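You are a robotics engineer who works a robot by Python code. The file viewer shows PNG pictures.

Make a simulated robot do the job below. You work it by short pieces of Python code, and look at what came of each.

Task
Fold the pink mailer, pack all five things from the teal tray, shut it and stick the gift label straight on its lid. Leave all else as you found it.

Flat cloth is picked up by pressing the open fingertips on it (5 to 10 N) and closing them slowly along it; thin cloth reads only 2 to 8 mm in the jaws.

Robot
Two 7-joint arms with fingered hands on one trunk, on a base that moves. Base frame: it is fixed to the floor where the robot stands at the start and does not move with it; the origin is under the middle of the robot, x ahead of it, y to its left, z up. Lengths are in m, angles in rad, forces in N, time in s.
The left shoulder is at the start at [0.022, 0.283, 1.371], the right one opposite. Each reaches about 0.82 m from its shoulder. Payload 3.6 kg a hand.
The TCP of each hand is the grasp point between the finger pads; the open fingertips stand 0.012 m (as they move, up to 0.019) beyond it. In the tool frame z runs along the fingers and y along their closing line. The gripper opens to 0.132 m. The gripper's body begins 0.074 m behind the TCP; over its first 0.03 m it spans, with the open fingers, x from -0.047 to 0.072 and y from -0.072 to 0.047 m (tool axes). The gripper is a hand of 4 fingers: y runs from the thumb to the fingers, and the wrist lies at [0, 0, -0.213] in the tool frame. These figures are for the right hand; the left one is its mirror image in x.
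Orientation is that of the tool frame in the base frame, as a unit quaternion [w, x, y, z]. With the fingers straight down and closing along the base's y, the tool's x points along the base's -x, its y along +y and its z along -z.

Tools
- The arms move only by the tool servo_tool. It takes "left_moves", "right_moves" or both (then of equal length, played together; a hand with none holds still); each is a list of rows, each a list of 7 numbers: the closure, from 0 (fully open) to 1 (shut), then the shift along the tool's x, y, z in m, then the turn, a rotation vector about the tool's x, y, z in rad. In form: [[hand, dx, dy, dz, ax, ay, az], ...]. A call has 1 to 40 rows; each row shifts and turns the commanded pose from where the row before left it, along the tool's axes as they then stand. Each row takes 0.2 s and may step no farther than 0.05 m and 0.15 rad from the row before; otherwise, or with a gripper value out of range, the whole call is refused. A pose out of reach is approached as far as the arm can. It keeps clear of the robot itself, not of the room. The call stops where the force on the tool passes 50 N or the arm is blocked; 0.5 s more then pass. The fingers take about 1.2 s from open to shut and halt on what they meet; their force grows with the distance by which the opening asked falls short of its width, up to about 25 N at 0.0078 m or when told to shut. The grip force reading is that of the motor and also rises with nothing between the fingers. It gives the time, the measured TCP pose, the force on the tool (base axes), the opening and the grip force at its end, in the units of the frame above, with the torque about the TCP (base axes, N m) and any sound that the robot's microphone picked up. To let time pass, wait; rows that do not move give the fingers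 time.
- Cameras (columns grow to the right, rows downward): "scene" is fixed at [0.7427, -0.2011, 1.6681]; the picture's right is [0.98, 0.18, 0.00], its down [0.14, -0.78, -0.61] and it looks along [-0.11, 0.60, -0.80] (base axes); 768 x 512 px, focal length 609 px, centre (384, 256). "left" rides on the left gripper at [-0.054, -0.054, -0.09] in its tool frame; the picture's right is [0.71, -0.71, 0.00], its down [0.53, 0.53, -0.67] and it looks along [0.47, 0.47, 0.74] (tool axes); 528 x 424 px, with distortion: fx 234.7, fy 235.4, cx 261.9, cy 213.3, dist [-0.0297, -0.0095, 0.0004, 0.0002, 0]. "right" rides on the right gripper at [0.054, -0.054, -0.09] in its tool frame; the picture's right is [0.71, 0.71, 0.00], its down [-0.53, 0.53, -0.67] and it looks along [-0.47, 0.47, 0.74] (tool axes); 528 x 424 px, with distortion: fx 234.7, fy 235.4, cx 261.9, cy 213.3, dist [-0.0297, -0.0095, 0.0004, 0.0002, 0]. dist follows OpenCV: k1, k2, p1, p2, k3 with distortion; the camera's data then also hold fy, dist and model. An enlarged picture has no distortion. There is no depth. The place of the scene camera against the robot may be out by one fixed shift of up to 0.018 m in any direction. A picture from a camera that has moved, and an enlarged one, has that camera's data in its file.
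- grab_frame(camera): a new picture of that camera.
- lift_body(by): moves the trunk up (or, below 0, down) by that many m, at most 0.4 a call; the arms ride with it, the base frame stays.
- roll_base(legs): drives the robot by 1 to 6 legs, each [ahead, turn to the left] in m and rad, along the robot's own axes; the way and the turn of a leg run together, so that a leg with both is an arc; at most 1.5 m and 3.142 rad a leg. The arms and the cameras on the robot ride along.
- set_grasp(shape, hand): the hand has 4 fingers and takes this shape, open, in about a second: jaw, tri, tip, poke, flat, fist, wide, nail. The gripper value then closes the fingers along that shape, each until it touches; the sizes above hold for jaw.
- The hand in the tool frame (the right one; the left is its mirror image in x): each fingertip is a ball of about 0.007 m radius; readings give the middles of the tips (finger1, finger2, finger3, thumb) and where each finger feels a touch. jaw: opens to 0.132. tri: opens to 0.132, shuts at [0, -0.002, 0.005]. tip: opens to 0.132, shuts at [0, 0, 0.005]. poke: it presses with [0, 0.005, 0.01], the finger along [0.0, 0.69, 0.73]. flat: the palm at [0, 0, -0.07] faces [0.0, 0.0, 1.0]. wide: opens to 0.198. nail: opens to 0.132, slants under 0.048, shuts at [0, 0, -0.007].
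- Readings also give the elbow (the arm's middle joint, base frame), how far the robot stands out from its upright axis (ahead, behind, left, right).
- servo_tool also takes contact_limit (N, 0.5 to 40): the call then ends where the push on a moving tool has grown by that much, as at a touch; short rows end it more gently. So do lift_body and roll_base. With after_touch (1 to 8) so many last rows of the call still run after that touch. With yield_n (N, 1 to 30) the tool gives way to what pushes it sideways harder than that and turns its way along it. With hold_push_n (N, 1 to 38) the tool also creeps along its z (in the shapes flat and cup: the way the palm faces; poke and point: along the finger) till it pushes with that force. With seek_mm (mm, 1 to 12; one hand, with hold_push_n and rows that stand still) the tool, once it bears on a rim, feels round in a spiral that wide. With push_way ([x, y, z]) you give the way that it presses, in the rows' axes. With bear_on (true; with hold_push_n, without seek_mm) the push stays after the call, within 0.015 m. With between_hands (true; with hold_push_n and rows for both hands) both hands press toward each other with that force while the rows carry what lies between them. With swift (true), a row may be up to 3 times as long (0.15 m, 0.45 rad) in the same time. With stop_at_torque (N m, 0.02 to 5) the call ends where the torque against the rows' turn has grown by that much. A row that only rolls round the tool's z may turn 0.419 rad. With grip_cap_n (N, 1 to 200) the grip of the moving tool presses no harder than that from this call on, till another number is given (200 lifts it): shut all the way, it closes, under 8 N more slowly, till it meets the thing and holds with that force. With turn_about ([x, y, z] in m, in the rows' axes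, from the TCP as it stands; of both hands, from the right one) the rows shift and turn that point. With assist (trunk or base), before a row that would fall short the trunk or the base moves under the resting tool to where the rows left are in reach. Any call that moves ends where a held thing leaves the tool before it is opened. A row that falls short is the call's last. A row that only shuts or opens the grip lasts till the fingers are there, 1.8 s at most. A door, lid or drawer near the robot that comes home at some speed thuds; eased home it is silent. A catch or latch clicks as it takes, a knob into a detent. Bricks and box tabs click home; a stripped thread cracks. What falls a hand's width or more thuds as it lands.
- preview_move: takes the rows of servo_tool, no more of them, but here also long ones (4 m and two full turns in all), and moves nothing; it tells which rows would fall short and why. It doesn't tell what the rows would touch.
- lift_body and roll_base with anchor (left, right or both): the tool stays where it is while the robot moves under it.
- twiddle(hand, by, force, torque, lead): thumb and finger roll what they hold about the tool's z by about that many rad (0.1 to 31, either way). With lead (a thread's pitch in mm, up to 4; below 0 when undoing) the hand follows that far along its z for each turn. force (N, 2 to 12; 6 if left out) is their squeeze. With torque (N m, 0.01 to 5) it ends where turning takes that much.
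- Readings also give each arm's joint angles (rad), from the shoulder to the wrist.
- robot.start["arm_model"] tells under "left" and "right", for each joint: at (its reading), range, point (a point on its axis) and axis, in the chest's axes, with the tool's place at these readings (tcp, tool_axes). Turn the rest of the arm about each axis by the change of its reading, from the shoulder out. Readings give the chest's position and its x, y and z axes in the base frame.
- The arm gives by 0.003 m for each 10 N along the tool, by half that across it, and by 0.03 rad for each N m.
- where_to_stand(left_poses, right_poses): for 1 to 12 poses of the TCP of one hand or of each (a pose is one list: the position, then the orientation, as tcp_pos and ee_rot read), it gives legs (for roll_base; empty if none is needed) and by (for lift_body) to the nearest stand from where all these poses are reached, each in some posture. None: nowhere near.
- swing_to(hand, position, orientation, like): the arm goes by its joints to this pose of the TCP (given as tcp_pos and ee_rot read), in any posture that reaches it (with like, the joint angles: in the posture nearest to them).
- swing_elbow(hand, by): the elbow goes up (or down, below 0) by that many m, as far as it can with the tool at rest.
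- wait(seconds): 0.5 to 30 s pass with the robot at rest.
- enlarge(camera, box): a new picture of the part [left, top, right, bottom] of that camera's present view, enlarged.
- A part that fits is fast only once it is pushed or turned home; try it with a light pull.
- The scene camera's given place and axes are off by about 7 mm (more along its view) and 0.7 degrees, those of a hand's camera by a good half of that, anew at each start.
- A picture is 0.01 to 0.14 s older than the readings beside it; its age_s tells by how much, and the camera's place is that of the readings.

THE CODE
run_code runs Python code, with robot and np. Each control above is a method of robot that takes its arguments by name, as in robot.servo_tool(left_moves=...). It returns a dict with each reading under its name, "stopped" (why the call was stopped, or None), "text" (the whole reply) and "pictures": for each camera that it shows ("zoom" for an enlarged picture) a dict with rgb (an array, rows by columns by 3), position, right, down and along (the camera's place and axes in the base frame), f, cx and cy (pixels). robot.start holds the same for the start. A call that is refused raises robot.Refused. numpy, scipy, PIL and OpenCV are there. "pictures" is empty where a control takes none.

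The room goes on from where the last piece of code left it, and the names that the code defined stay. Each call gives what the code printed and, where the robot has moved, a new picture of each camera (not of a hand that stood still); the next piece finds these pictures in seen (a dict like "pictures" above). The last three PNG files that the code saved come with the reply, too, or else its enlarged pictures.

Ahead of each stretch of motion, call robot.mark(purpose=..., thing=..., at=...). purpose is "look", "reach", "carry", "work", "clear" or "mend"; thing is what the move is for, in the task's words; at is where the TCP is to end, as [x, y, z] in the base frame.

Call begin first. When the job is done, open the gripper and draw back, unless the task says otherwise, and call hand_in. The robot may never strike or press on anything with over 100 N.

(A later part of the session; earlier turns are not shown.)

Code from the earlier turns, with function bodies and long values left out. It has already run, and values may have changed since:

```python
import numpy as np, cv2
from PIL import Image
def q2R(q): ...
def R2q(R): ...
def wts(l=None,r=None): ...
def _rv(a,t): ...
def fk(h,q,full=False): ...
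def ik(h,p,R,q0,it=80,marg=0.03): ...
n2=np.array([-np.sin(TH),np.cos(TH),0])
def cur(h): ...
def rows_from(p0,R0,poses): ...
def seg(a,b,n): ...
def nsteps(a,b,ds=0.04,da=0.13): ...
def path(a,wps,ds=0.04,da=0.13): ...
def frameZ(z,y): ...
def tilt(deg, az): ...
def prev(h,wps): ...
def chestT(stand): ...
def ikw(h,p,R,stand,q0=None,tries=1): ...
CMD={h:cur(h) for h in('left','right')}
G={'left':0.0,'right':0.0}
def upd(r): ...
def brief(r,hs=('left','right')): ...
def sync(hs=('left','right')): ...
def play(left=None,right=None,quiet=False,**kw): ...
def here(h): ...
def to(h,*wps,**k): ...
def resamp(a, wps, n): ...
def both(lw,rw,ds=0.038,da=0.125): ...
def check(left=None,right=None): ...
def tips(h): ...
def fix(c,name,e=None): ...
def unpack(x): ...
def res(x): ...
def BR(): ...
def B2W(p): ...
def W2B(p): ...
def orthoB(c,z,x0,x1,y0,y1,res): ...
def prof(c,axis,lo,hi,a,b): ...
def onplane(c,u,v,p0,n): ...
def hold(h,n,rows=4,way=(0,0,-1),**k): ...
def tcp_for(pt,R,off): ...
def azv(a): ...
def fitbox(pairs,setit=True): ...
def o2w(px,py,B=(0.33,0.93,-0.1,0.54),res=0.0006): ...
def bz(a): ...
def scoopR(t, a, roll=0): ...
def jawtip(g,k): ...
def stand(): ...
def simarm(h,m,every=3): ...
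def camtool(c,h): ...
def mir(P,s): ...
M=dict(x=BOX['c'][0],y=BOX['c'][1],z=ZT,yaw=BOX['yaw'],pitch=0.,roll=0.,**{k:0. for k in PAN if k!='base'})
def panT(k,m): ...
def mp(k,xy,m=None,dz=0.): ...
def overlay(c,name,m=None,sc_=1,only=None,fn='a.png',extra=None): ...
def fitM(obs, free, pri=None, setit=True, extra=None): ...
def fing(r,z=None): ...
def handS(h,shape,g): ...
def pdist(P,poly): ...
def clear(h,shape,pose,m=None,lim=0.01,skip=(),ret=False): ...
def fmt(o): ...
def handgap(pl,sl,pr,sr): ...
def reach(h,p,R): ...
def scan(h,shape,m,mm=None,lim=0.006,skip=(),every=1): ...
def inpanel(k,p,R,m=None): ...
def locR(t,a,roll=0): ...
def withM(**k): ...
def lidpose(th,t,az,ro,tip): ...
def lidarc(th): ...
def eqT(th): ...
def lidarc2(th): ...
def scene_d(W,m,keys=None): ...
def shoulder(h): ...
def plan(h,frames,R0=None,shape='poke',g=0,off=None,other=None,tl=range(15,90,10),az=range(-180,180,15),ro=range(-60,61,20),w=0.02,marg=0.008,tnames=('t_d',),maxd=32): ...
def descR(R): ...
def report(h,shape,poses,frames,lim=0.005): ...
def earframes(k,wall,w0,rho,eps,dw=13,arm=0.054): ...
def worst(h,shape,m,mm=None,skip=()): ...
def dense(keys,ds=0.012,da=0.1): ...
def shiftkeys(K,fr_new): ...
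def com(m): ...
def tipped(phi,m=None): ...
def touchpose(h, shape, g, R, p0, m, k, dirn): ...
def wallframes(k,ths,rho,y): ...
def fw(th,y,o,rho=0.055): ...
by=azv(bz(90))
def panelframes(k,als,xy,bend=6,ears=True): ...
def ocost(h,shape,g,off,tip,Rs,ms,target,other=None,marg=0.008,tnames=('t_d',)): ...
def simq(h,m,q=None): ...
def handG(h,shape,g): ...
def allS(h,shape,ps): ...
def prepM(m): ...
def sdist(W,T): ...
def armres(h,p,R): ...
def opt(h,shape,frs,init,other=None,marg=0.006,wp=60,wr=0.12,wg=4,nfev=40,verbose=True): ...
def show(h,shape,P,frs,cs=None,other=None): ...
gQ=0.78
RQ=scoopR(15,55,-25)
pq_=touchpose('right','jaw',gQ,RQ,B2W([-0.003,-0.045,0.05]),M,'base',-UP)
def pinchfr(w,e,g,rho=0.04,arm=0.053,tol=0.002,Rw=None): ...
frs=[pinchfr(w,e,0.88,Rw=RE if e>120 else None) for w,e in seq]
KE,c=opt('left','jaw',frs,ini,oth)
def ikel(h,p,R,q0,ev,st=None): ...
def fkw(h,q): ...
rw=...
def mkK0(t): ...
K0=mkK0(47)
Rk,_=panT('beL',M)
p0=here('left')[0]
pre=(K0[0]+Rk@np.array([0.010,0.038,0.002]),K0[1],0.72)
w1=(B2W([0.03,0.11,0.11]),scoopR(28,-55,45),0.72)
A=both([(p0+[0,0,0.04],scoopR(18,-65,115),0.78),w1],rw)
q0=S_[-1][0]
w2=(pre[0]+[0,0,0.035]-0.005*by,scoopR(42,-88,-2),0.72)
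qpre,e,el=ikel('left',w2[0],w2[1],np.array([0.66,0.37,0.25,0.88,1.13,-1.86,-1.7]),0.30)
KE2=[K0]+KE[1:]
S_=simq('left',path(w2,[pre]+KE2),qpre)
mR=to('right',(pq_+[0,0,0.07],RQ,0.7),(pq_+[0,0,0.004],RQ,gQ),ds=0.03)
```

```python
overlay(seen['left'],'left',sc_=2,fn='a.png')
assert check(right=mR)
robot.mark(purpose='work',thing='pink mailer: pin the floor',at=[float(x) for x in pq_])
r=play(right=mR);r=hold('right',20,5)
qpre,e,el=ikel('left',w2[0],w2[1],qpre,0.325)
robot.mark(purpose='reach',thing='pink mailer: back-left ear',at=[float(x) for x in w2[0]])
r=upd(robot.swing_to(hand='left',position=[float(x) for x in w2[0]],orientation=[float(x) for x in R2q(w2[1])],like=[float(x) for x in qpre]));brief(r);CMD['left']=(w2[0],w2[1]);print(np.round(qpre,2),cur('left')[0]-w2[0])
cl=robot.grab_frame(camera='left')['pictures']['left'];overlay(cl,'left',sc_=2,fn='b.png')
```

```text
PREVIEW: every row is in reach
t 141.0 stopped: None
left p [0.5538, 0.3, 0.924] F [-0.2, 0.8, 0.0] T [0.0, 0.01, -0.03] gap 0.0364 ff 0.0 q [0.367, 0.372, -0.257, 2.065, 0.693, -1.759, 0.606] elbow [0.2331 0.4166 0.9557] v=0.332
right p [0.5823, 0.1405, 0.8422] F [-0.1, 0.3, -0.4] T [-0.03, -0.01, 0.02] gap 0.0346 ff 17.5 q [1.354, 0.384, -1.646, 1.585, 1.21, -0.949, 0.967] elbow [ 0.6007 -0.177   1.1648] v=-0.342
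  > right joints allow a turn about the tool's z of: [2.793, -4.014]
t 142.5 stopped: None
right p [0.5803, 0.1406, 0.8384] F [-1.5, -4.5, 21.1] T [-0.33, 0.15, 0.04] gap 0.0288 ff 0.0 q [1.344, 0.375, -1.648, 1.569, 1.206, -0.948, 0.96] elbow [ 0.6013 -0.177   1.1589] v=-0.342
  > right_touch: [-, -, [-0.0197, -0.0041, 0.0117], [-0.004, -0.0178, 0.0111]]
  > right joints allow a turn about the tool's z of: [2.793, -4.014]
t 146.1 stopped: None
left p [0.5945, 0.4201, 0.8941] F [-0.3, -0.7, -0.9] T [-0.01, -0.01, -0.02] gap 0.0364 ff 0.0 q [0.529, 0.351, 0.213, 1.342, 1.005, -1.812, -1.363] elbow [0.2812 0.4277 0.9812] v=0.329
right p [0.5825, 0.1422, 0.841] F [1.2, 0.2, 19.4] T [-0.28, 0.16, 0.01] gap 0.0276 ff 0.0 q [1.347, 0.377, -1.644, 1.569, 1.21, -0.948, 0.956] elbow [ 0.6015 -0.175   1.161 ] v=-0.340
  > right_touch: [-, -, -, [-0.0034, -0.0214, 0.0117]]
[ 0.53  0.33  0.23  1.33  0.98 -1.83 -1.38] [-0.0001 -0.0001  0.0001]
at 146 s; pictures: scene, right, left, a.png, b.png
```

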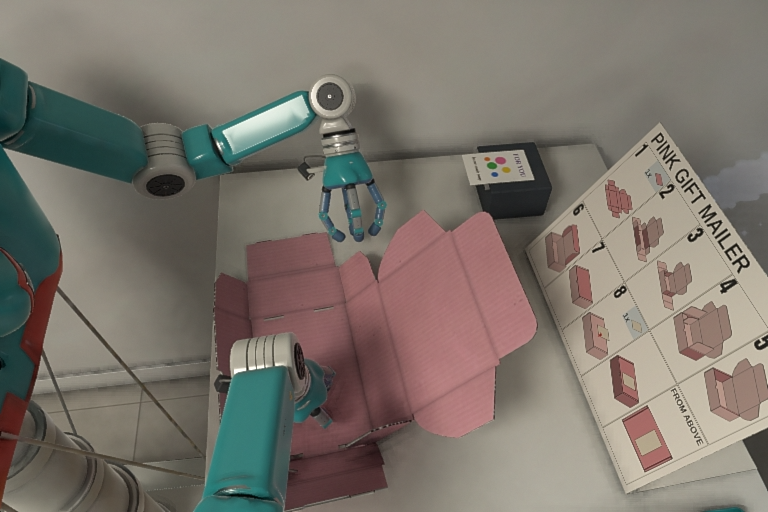

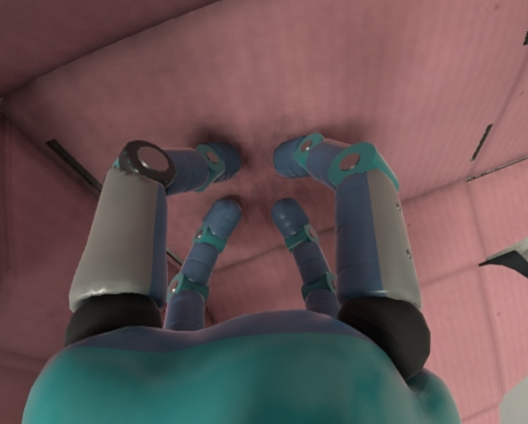

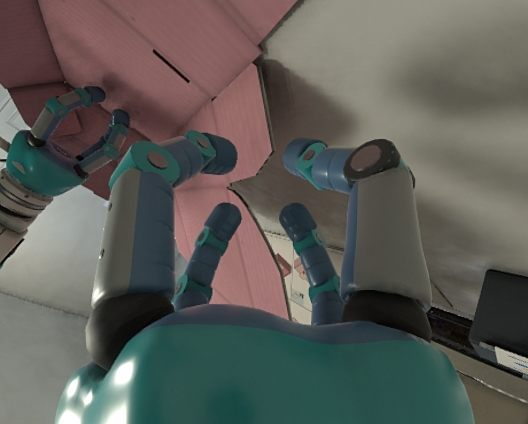

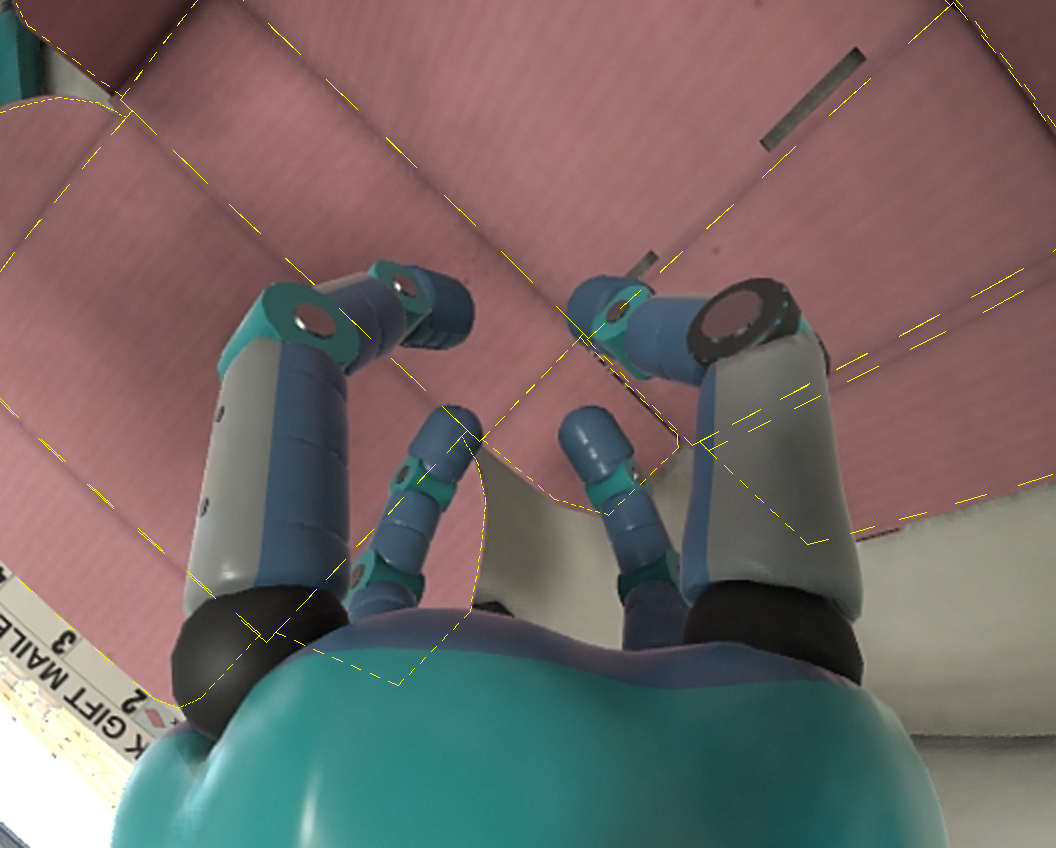

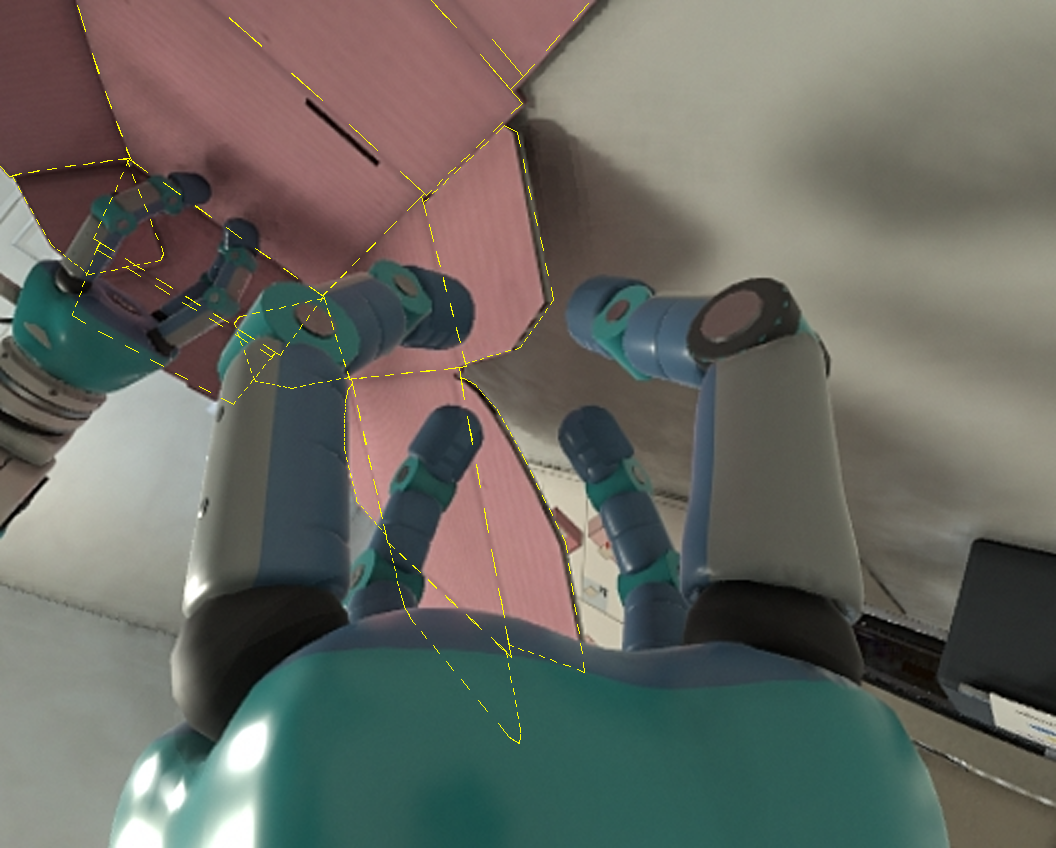

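```python
m1=to('left',(pre[0]+[0,0,0.002],scoopR(45,-90,-2),0.70),(K0[0],K0[1],0.74),ds=0.015)
scan('left','jaw',m1,lim=0.006)
robot.mark(purpose='reach',thing='pink mailer: back-left ear',at=[float(x) for x in K0[0]])
r=play(left=m1)
if not r['stopped']:
    keys=[here('left'),(KE[1][0],KE[1][1],0.9)]+[(k[0],k[1],1.0) for k in KE[2:4]]
    m2=dense(keys,0.008,0.075)
    robot.mark(purpose='work',thing='pink mailer: fold the back-left ear in and stand the back wall up',at=[float(x) for x in KE[-1][0]])
    print(len(m2));r=play(left=m2,grip_cap_n=10)
    overlay(robot.grab_frame(camera='scene')['pictures']['scene'],'scene',frs[3]['m'],sc_=2,fn='a.png')
    overlay(robot.grab_frame(camera='left')['pictures']['left'],'left',frs[3]['m'],sc_=2,fn='b.png')
```

```text
4 t_d/table:5
5 t_d/table:2 t_d/beL:5 2_d/beL:6 t_m/table:6
t 147.8 stopped: None
left p [0.6008, 0.3883, 0.8501] F [0.6, 0.3, -0.3] T [0.0, 0.01, 0.0] gap 0.0322 ff 0.0 q [0.518, 0.293, 0.183, 1.197, 1.037, -1.723, -1.515] elbow [0.2836 0.4118 0.9758] v=0.313
right p [0.5822, 0.1414, 0.8384] F [2.6, -0.2, 18.9] T [-0.31, 0.12, 0.04] gap 0.0301 ff 0.0 q [1.344, 0.375, -1.644, 1.567, 1.206, -0.946, 0.958] elbow [ 0.6015 -0.1761  1.161 ] v=-0.342
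  > right_touch: [-, -, -, [-0.0041, -0.0197, 0.0114]]
  > left joints allow a turn about the tool's z of: [1.571, -4.887]
11
t 150.5 stopped: None
left p [0.5594, 0.3429, 0.8752] F [0.7, 1.2, -1.0] T [0.03, -0.03, 0.03] gap 0.0141 ff 9.5 q [0.257, 0.166, 0.045, 1.892, 0.625, -1.733, -0.967] elbow [0.2187 0.3591 0.928 ] v=0.281
right p [0.582, 0.1419, 0.8385] F [1.6, 1.9, 19.3] T [-0.3, 0.17, -0.02] gap 0.0308 ff 0.1 q [1.346, 0.375, -1.642, 1.569, 1.208, -0.946, 0.958] elbow [ 0.6015 -0.1761  1.161 ] v=-0.342
  > left_touch: [[-0.0034, -0.001, 0.002], [0.0005, 0.0045, 0.0015], [0.0075, 0.0025, 0.0052], [-0.0033, -0.0065, 0.0038]]
  > right_touch: [-, -, -, [-0.0035, -0.0208, 0.0111]]
  > left joints allow a turn about the tool's z of: [2.618, -1.222]
at 151 s; pictures: scene, right, left, a.png, b.png
```

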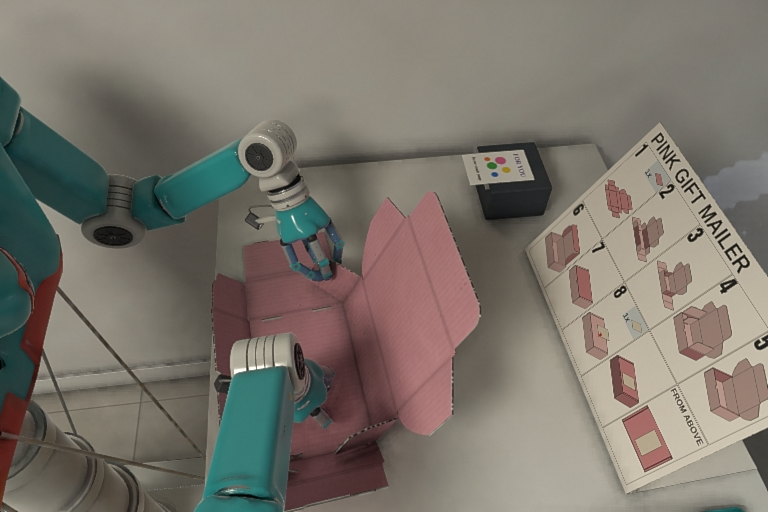

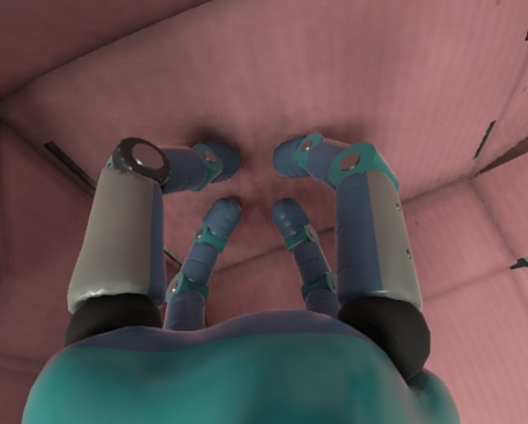

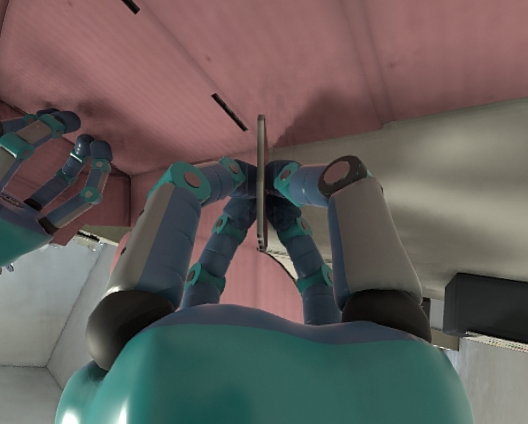

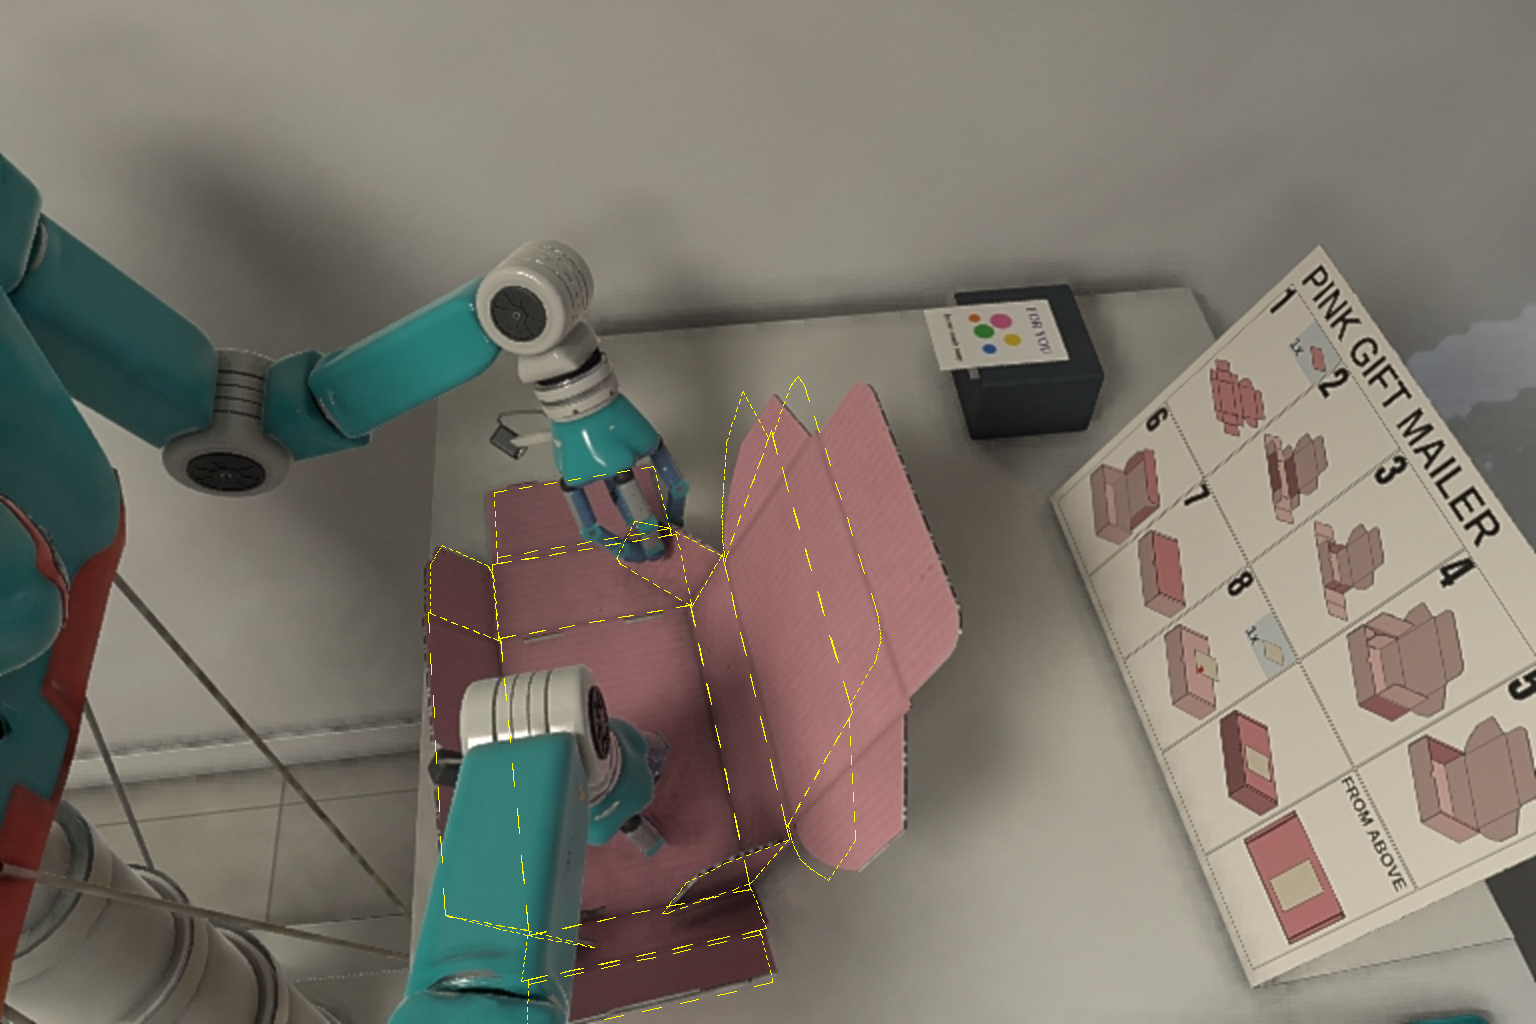

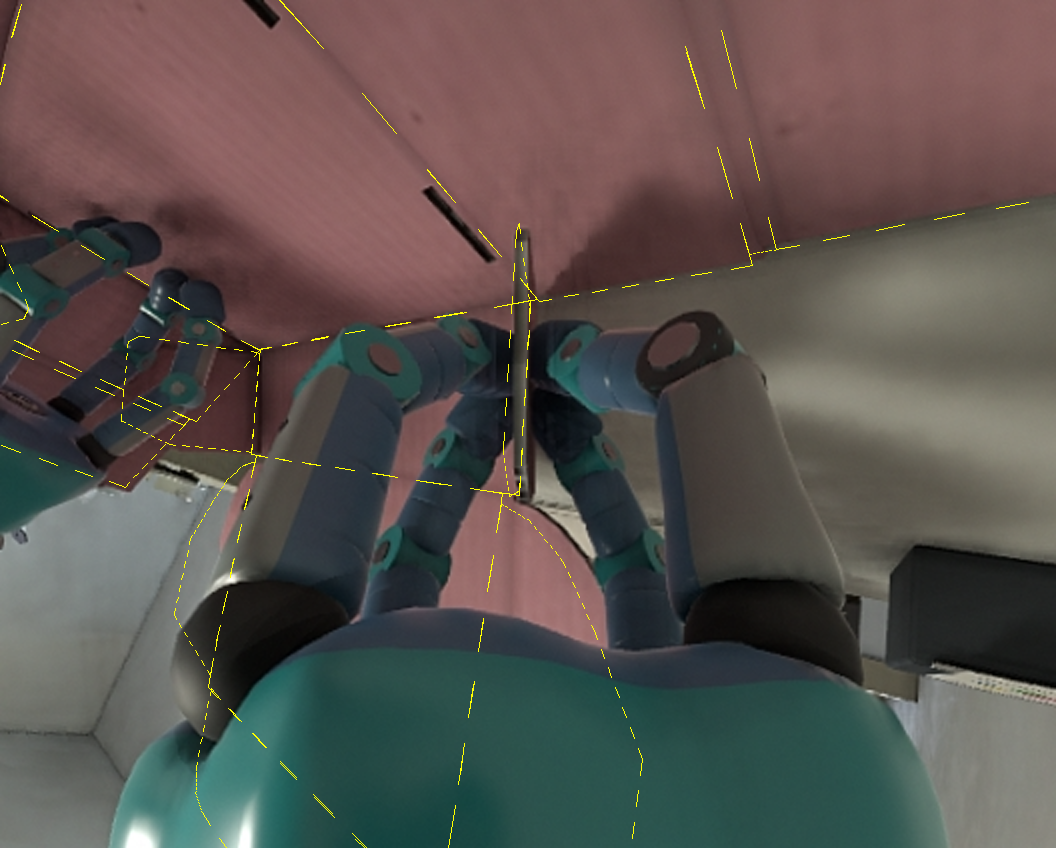

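```python
M.update(back=68,beL=55,lid=-3)
m3=dense([here('left')]+[(k[0],k[1],1.0) for k in KE[4:]],0.008,0.075)
print(len(m3));check(left=m3)
r=play(left=m3)
M.update(back=89,beL=122,lid=0,beR=88)
overlay(robot.grab_frame(camera='scene')['pictures']['scene'],'scene',sc_=2,fn='a.png')
overlay(robot.grab_frame(camera='left')['pictures']['left'],'left',sc_=2,fn='b.png')
overlay(robot.grab_frame(camera='right')['pictures']['right'],'right',sc_=2,fn='c.png')
```

```text
15
PREVIEW: every row is in reach
t 154.0 stopped: None
left p [0.5642, 0.2826, 0.8683] F [2.4, 4.1, -1.1] T [0.16, 0.03, 0.02] gap 0.0133 ff 10.0 q [0.265, -0.145, -0.286, 1.902, -0.302, -1.84, 0.082] elbow [0.2413 0.2575 0.9301] v=0.177
right p [0.5812, 0.1432, 0.8398] F [-0.3, -2.8, 20.3] T [-0.34, 0.21, 0.0] gap 0.0296 ff 0.1 q [1.346, 0.375, -1.642, 1.569, 1.213, -0.949, 0.955] elbow [ 0.6015 -0.1761  1.161 ] v=-0.342
  > left_touch: [[-0.004, -0.0012, 0.0022], [0.0009, 0.0038, 0.0009], [0.0085, 0.0036, 0.0089], [-0.0029, -0.0085, 0.0046]]
  > right_touch: [-, -, -, [-0.0034, -0.0203, 0.012]]
  > left joints allow a turn about the tool's z of: [5.236, 0.0]
at 154 s; pictures: scene, left, a.png, b.png, c.png
```

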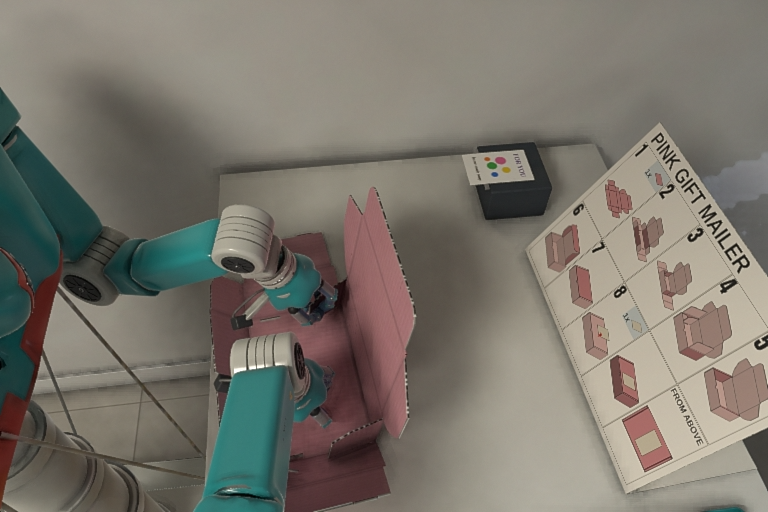

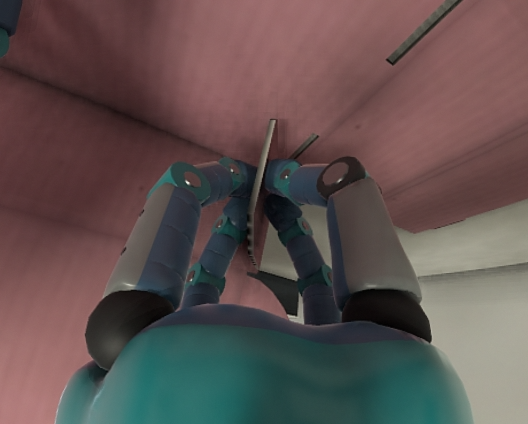

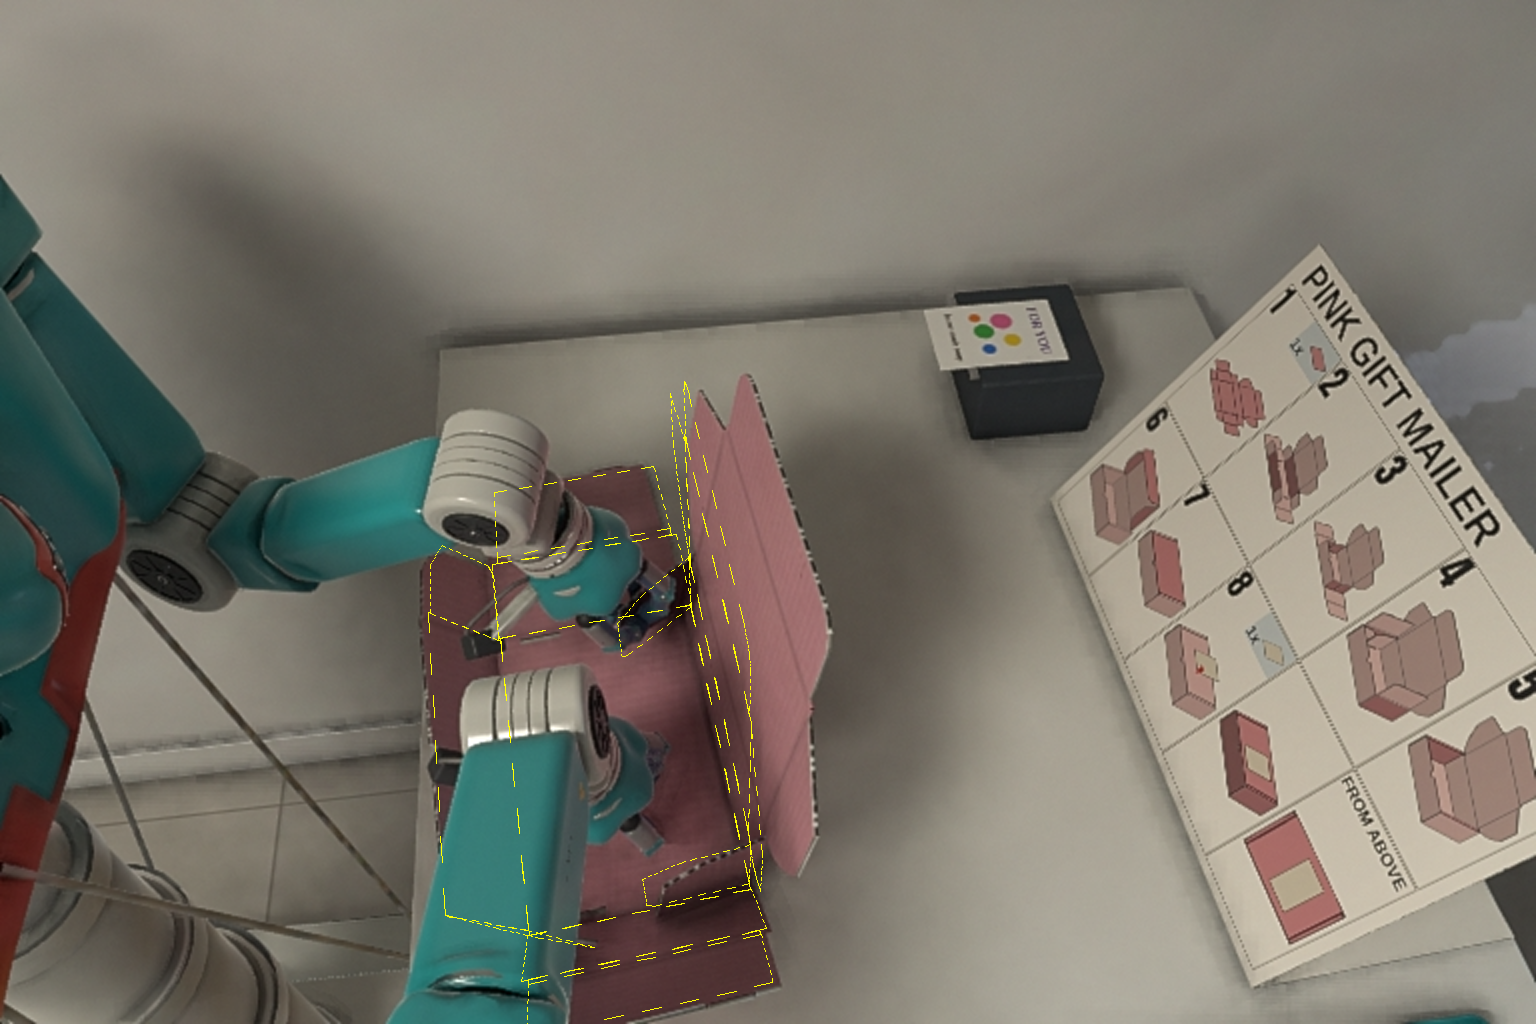

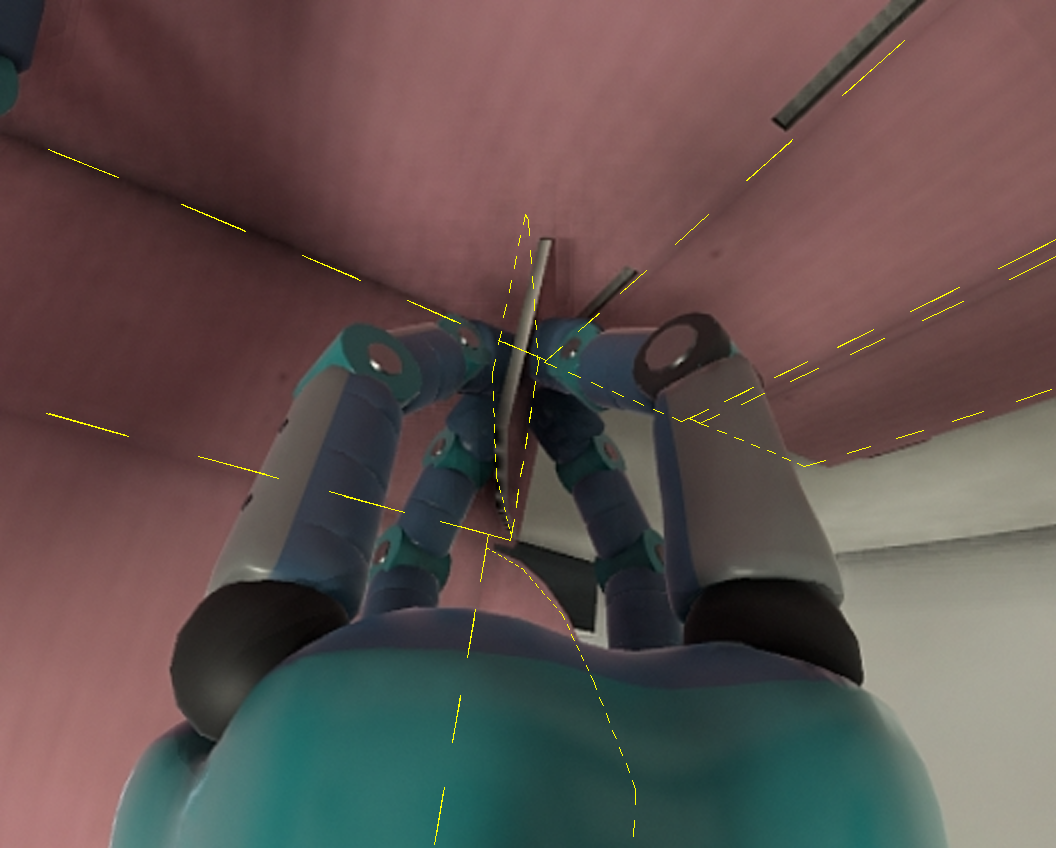

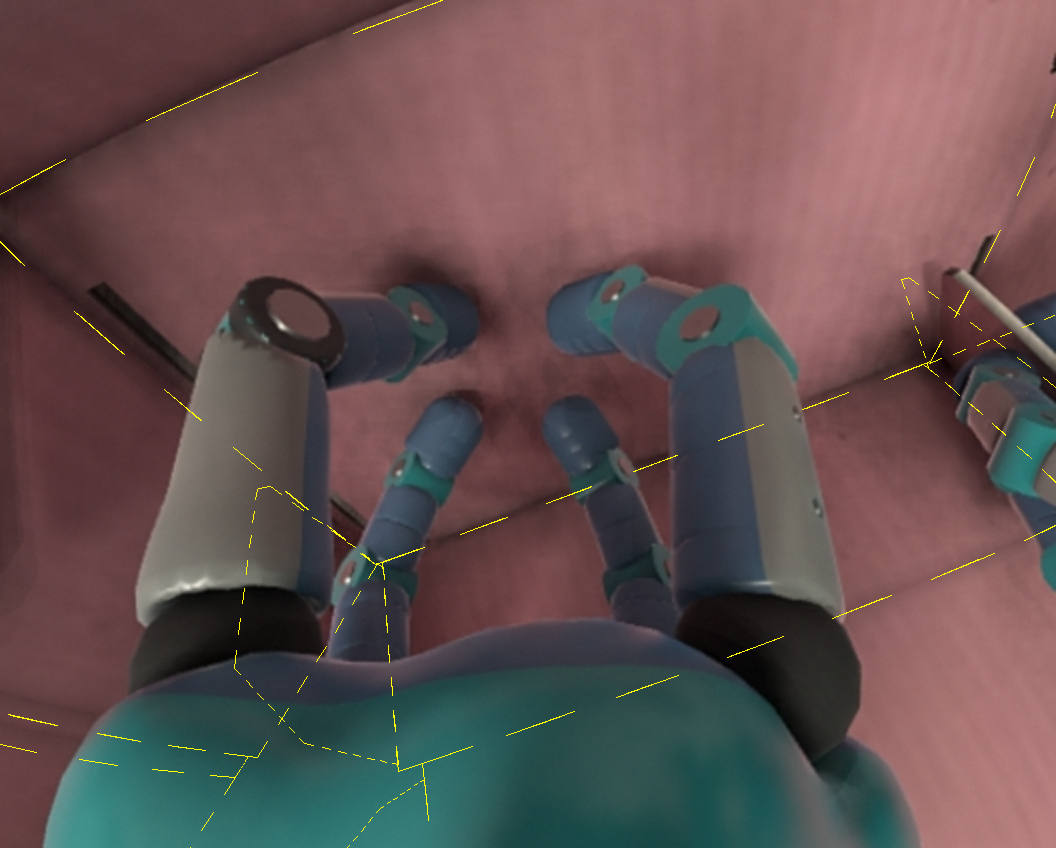

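```python
z=robot.enlarge(camera='scene',box=[255,400,423,512])['pictures']['zoom']
overlay(z,'scene',sc_=1.5,fn='a.png');Image.fromarray(cv2.resize(z['rgb'],None,fx=1.5,fy=1.5)).save('b.png')
zs=z
cr=robot.grab_frame(camera='right')['pictures']['right'];Image.fromarray(cv2.resize(np.clip(cr['rgb'].astype(float)*1.6,0,255).astype(np.uint8),None,fx=2,fy=2)).save('c.png')
```

```text
at 154 s; pictures: a.png, b.png, c.png
```

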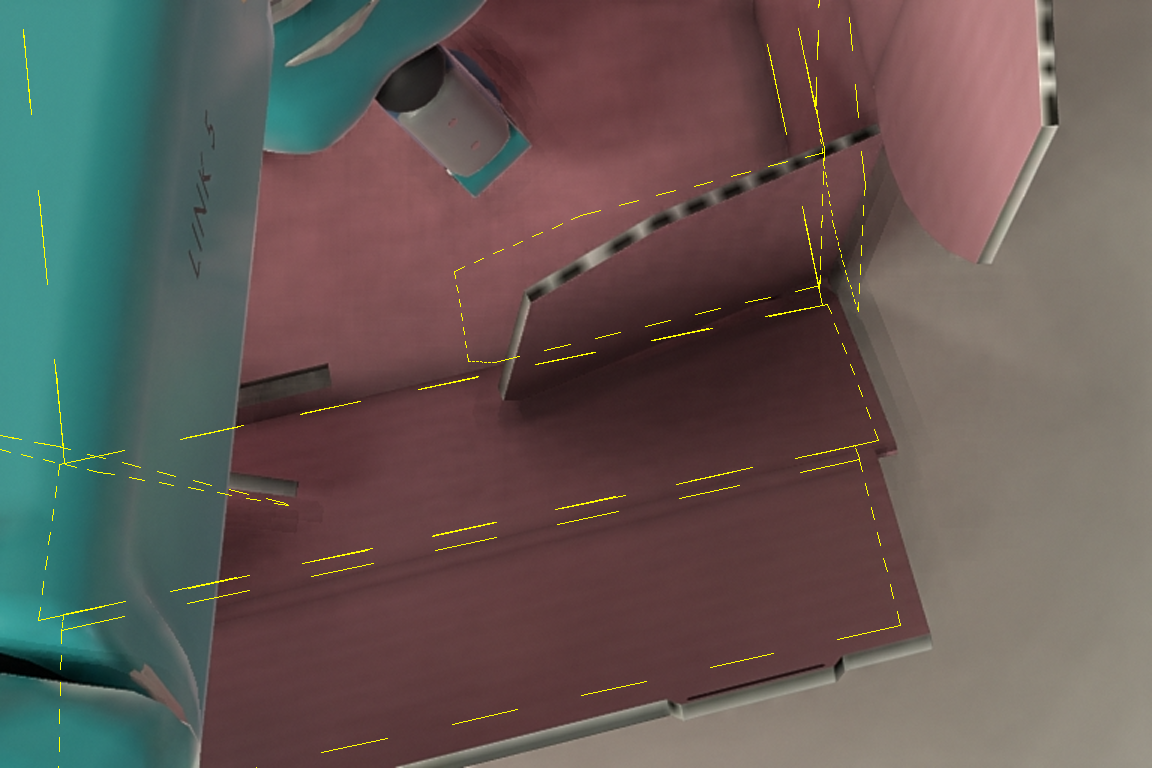

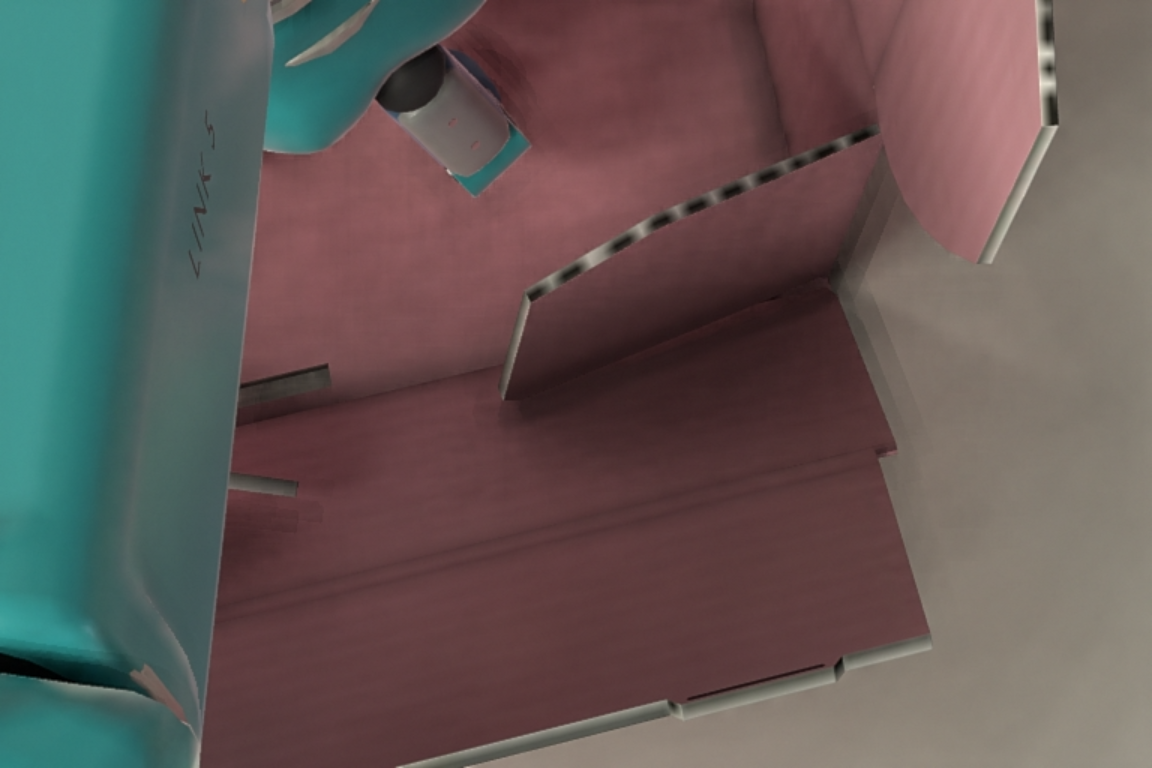

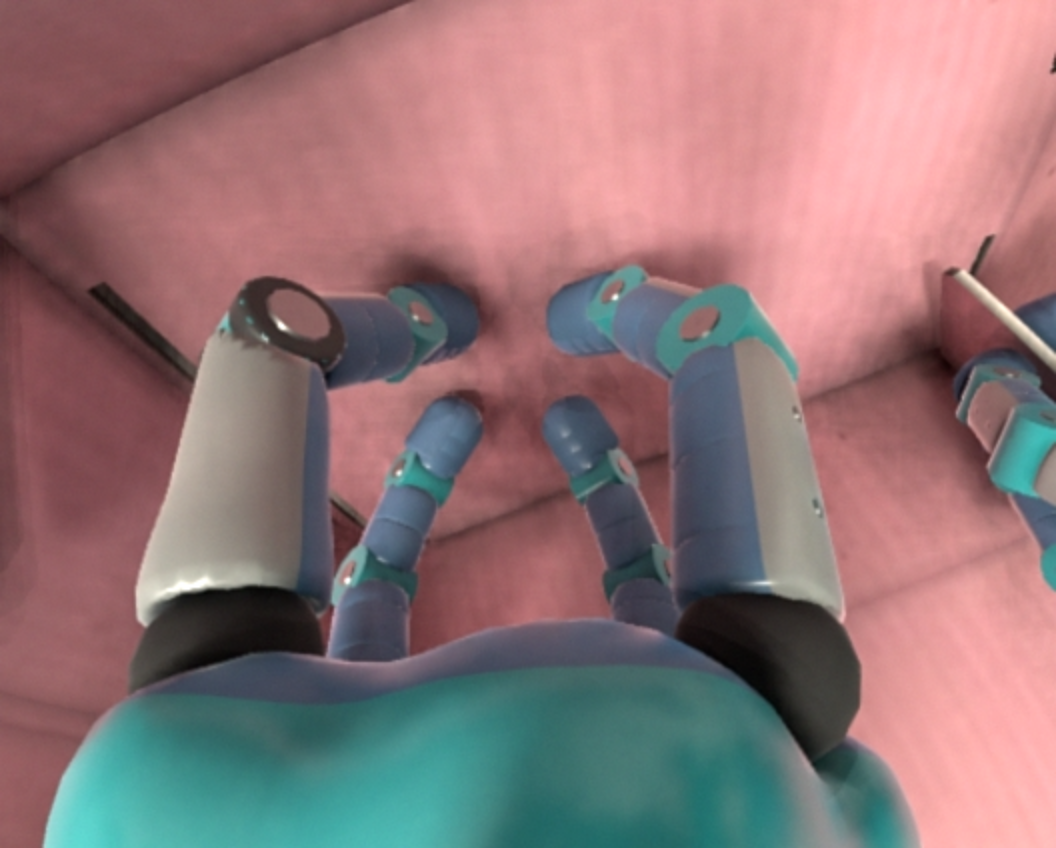

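```python
cs=robot.grab_frame(camera='scene')['pictures']['scene'];cl=robot.grab_frame(camera='left')['pictures']['left']
s=1/1.5
obs=[(zs,'scene',876*s,124*s,'beR',(0.147,-0.117)),(zs,'scene',526*s,291*s,'beR',(0.131,-0.189)),(zs,'scene',499*s,393*s,'beR',(0.080,-0.188)),
 (zs,'scene',897*s,449*s,'oR',(0.0775,-0.1934)),(zs,'scene',930*s,634*s,'iR',(0.07,-0.2707)),(zs,'scene',329*s,364*s,'base',(-0.025,-0.1115)),
 (zs,'scene',1040*s,125*s,'flR',(0.27,-0.1735)),(zs,'scene',979*s,262*s,'flR',(0.2155,-0.1735)),
 (cl,'left',540/2,238/2,'beL',(0.080,0.188)),(cl,'left',496/2,490/2,'beL',(0.131,0.189)),(cl,'left',780/2,124/2,'base',(-0.025,0.114)),(cl,'left',632/2,270/2,'base',(0.025,0.114)),
 (cs,'scene',700/2,391/2,'flL',(0.27,0.1735)),(cs,'scene',725/2,430/2,'lid',(0.297,0.106))]
fitM(obs,['x','y','yaw','back','beR','oR','lid','beL','flR'])
overlay(zs,'scene',sc_=1.5,fn='a.png');overlay(cs,'scene',sc_=2,fn='b.png')
print(inpanel('beL',*cur('left'))[0], W2B(mp('beR',(0.08,-0.188))),W2B(mp('beL',(0.08,0.188))))
```

```text
{'x': 0.5661, 'y': 0.1849, 'yaw': 24.1, 'back': 79.5, 'beR': 78.1, 'oR': 46.9, 'lid': 1.4, 'beL': 119.8, 'flR': 7.8} res mm [  1.9  -0.3   0.6  -0.4   0.7  -0.2  -1.1  -2.5  -0.7   1.   -1.2  -0.4  -0.    0.1   0.    0.2   0.9  -1.2  -0.4 -13.   -1.1  -0.1  -0.7  -0.6
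  -0.2  -2.8   0.1   0.2]
[0.1155 0.1706 0.0005] [ 0.0088 -0.1317  0.0161] [0.0165 0.0817 0.0147]
at 154 s; pictures: a.png, b.png
```

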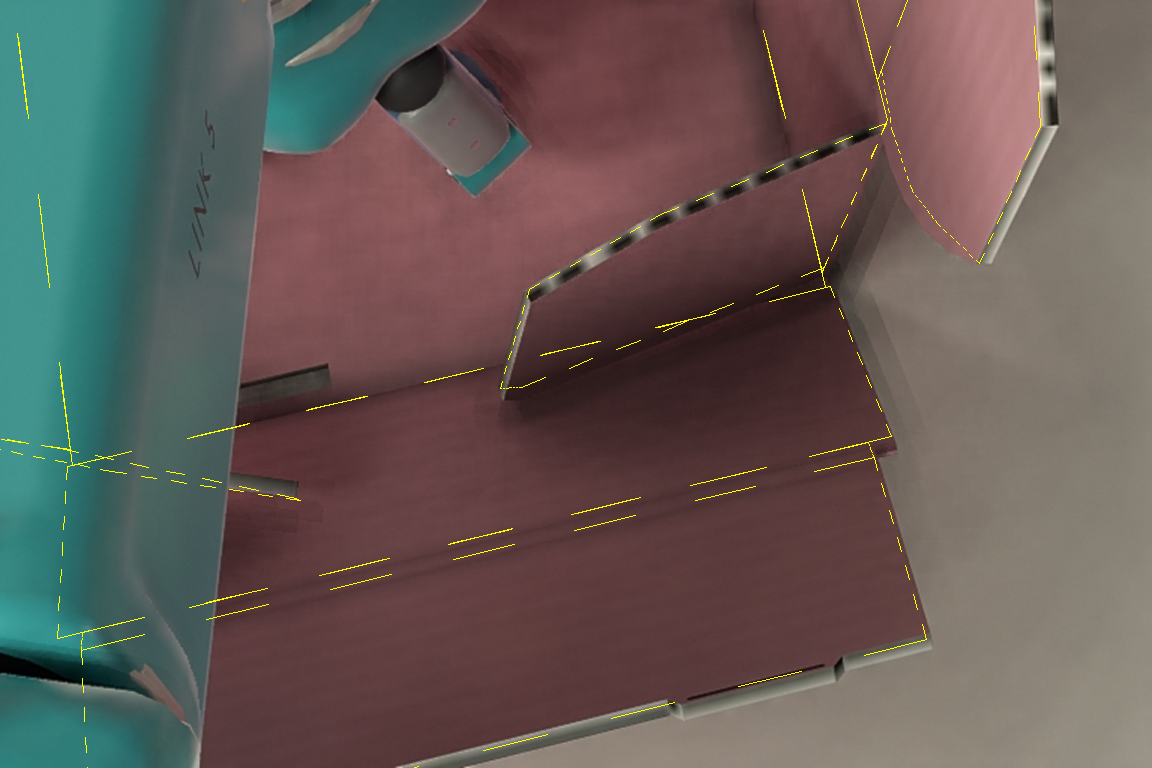

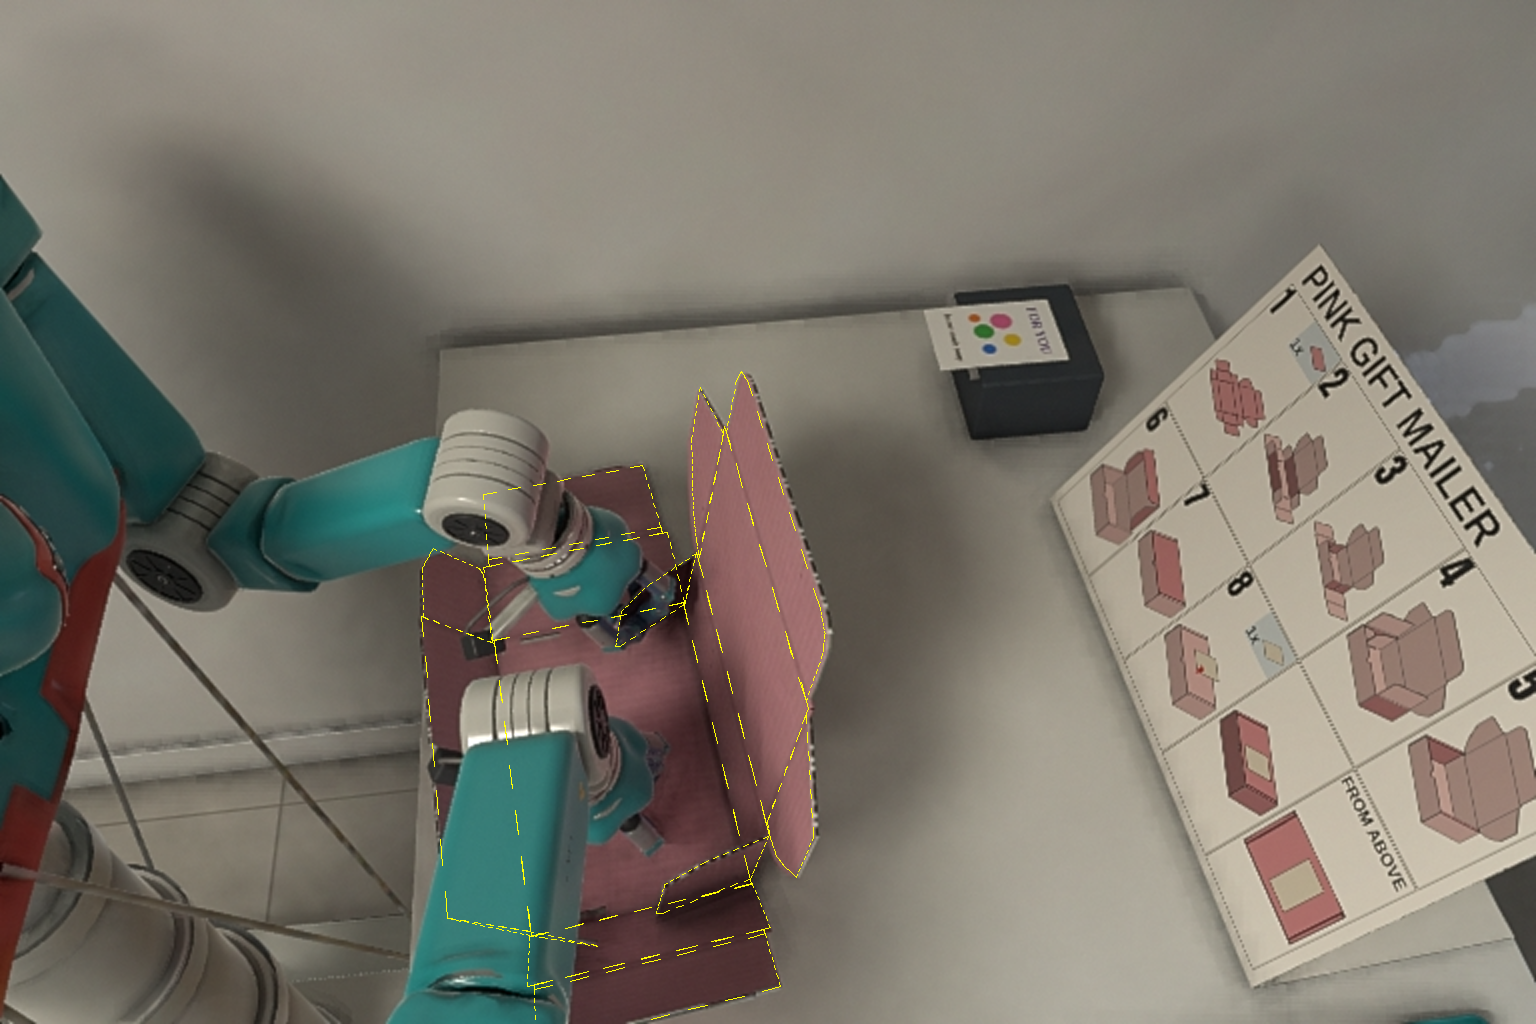

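```python
pin_,Rin_=inpanel('beL',*here('left')[:2])
def onpanel(k,pl,Rl,m,g):
    R,t=panT(k,m);return (R@pl+t,R@Rl,g)
tg=onpanel('beL',pin_,Rin_,withM(back=85),1.0);tg=(tg[0],here('left')[1],1.0);print(W2B(tg[0])-W2B(here('left')[0]))
r=play(left=to('left',tg,ds=0.002))
zs=robot.enlarge(camera='scene',box=[255,400,423,512])['pictures']['zoom']
overlay(zs,'scene',withM(back=85,beR=83),sc_=1.5,fn='a.png')
```

```text
[-0.0043 -0.     -0.0041]
t 155.1 stopped: None
left p [0.5603, 0.2808, 0.8662] F [2.5, 4.9, 0.2] T [0.15, -0.01, -0.01] gap 0.0133 ff 9.9 q [0.246, -0.145, -0.295, 1.911, -0.305, -1.831, 0.086] elbow [0.2339 0.2551 0.9252] v=0.177
right p [0.581, 0.143, 0.8397] F [-0.8, -3.2, 19.5] T [-0.31, 0.17, -0.01] gap 0.0292 ff 0.1 q [1.346, 0.375, -1.642, 1.569, 1.215, -0.949, 0.955] elbow [ 0.6015 -0.1761  1.161 ] v=-0.342
  > left_touch: [[-0.0042, -0.0012, 0.0025], [0.0007, 0.004, 0.0018], [0.0091, 0.0037, 0.009], [-0.0029, -0.0076, 0.0056]]
  > right_touch: [-, -, -, [-0.0037, -0.0219, 0.0125]]
  > left joints allow a turn about the tool's z of: [5.236, 0.0]
at 155 s; pictures: scene, left, a.png
```

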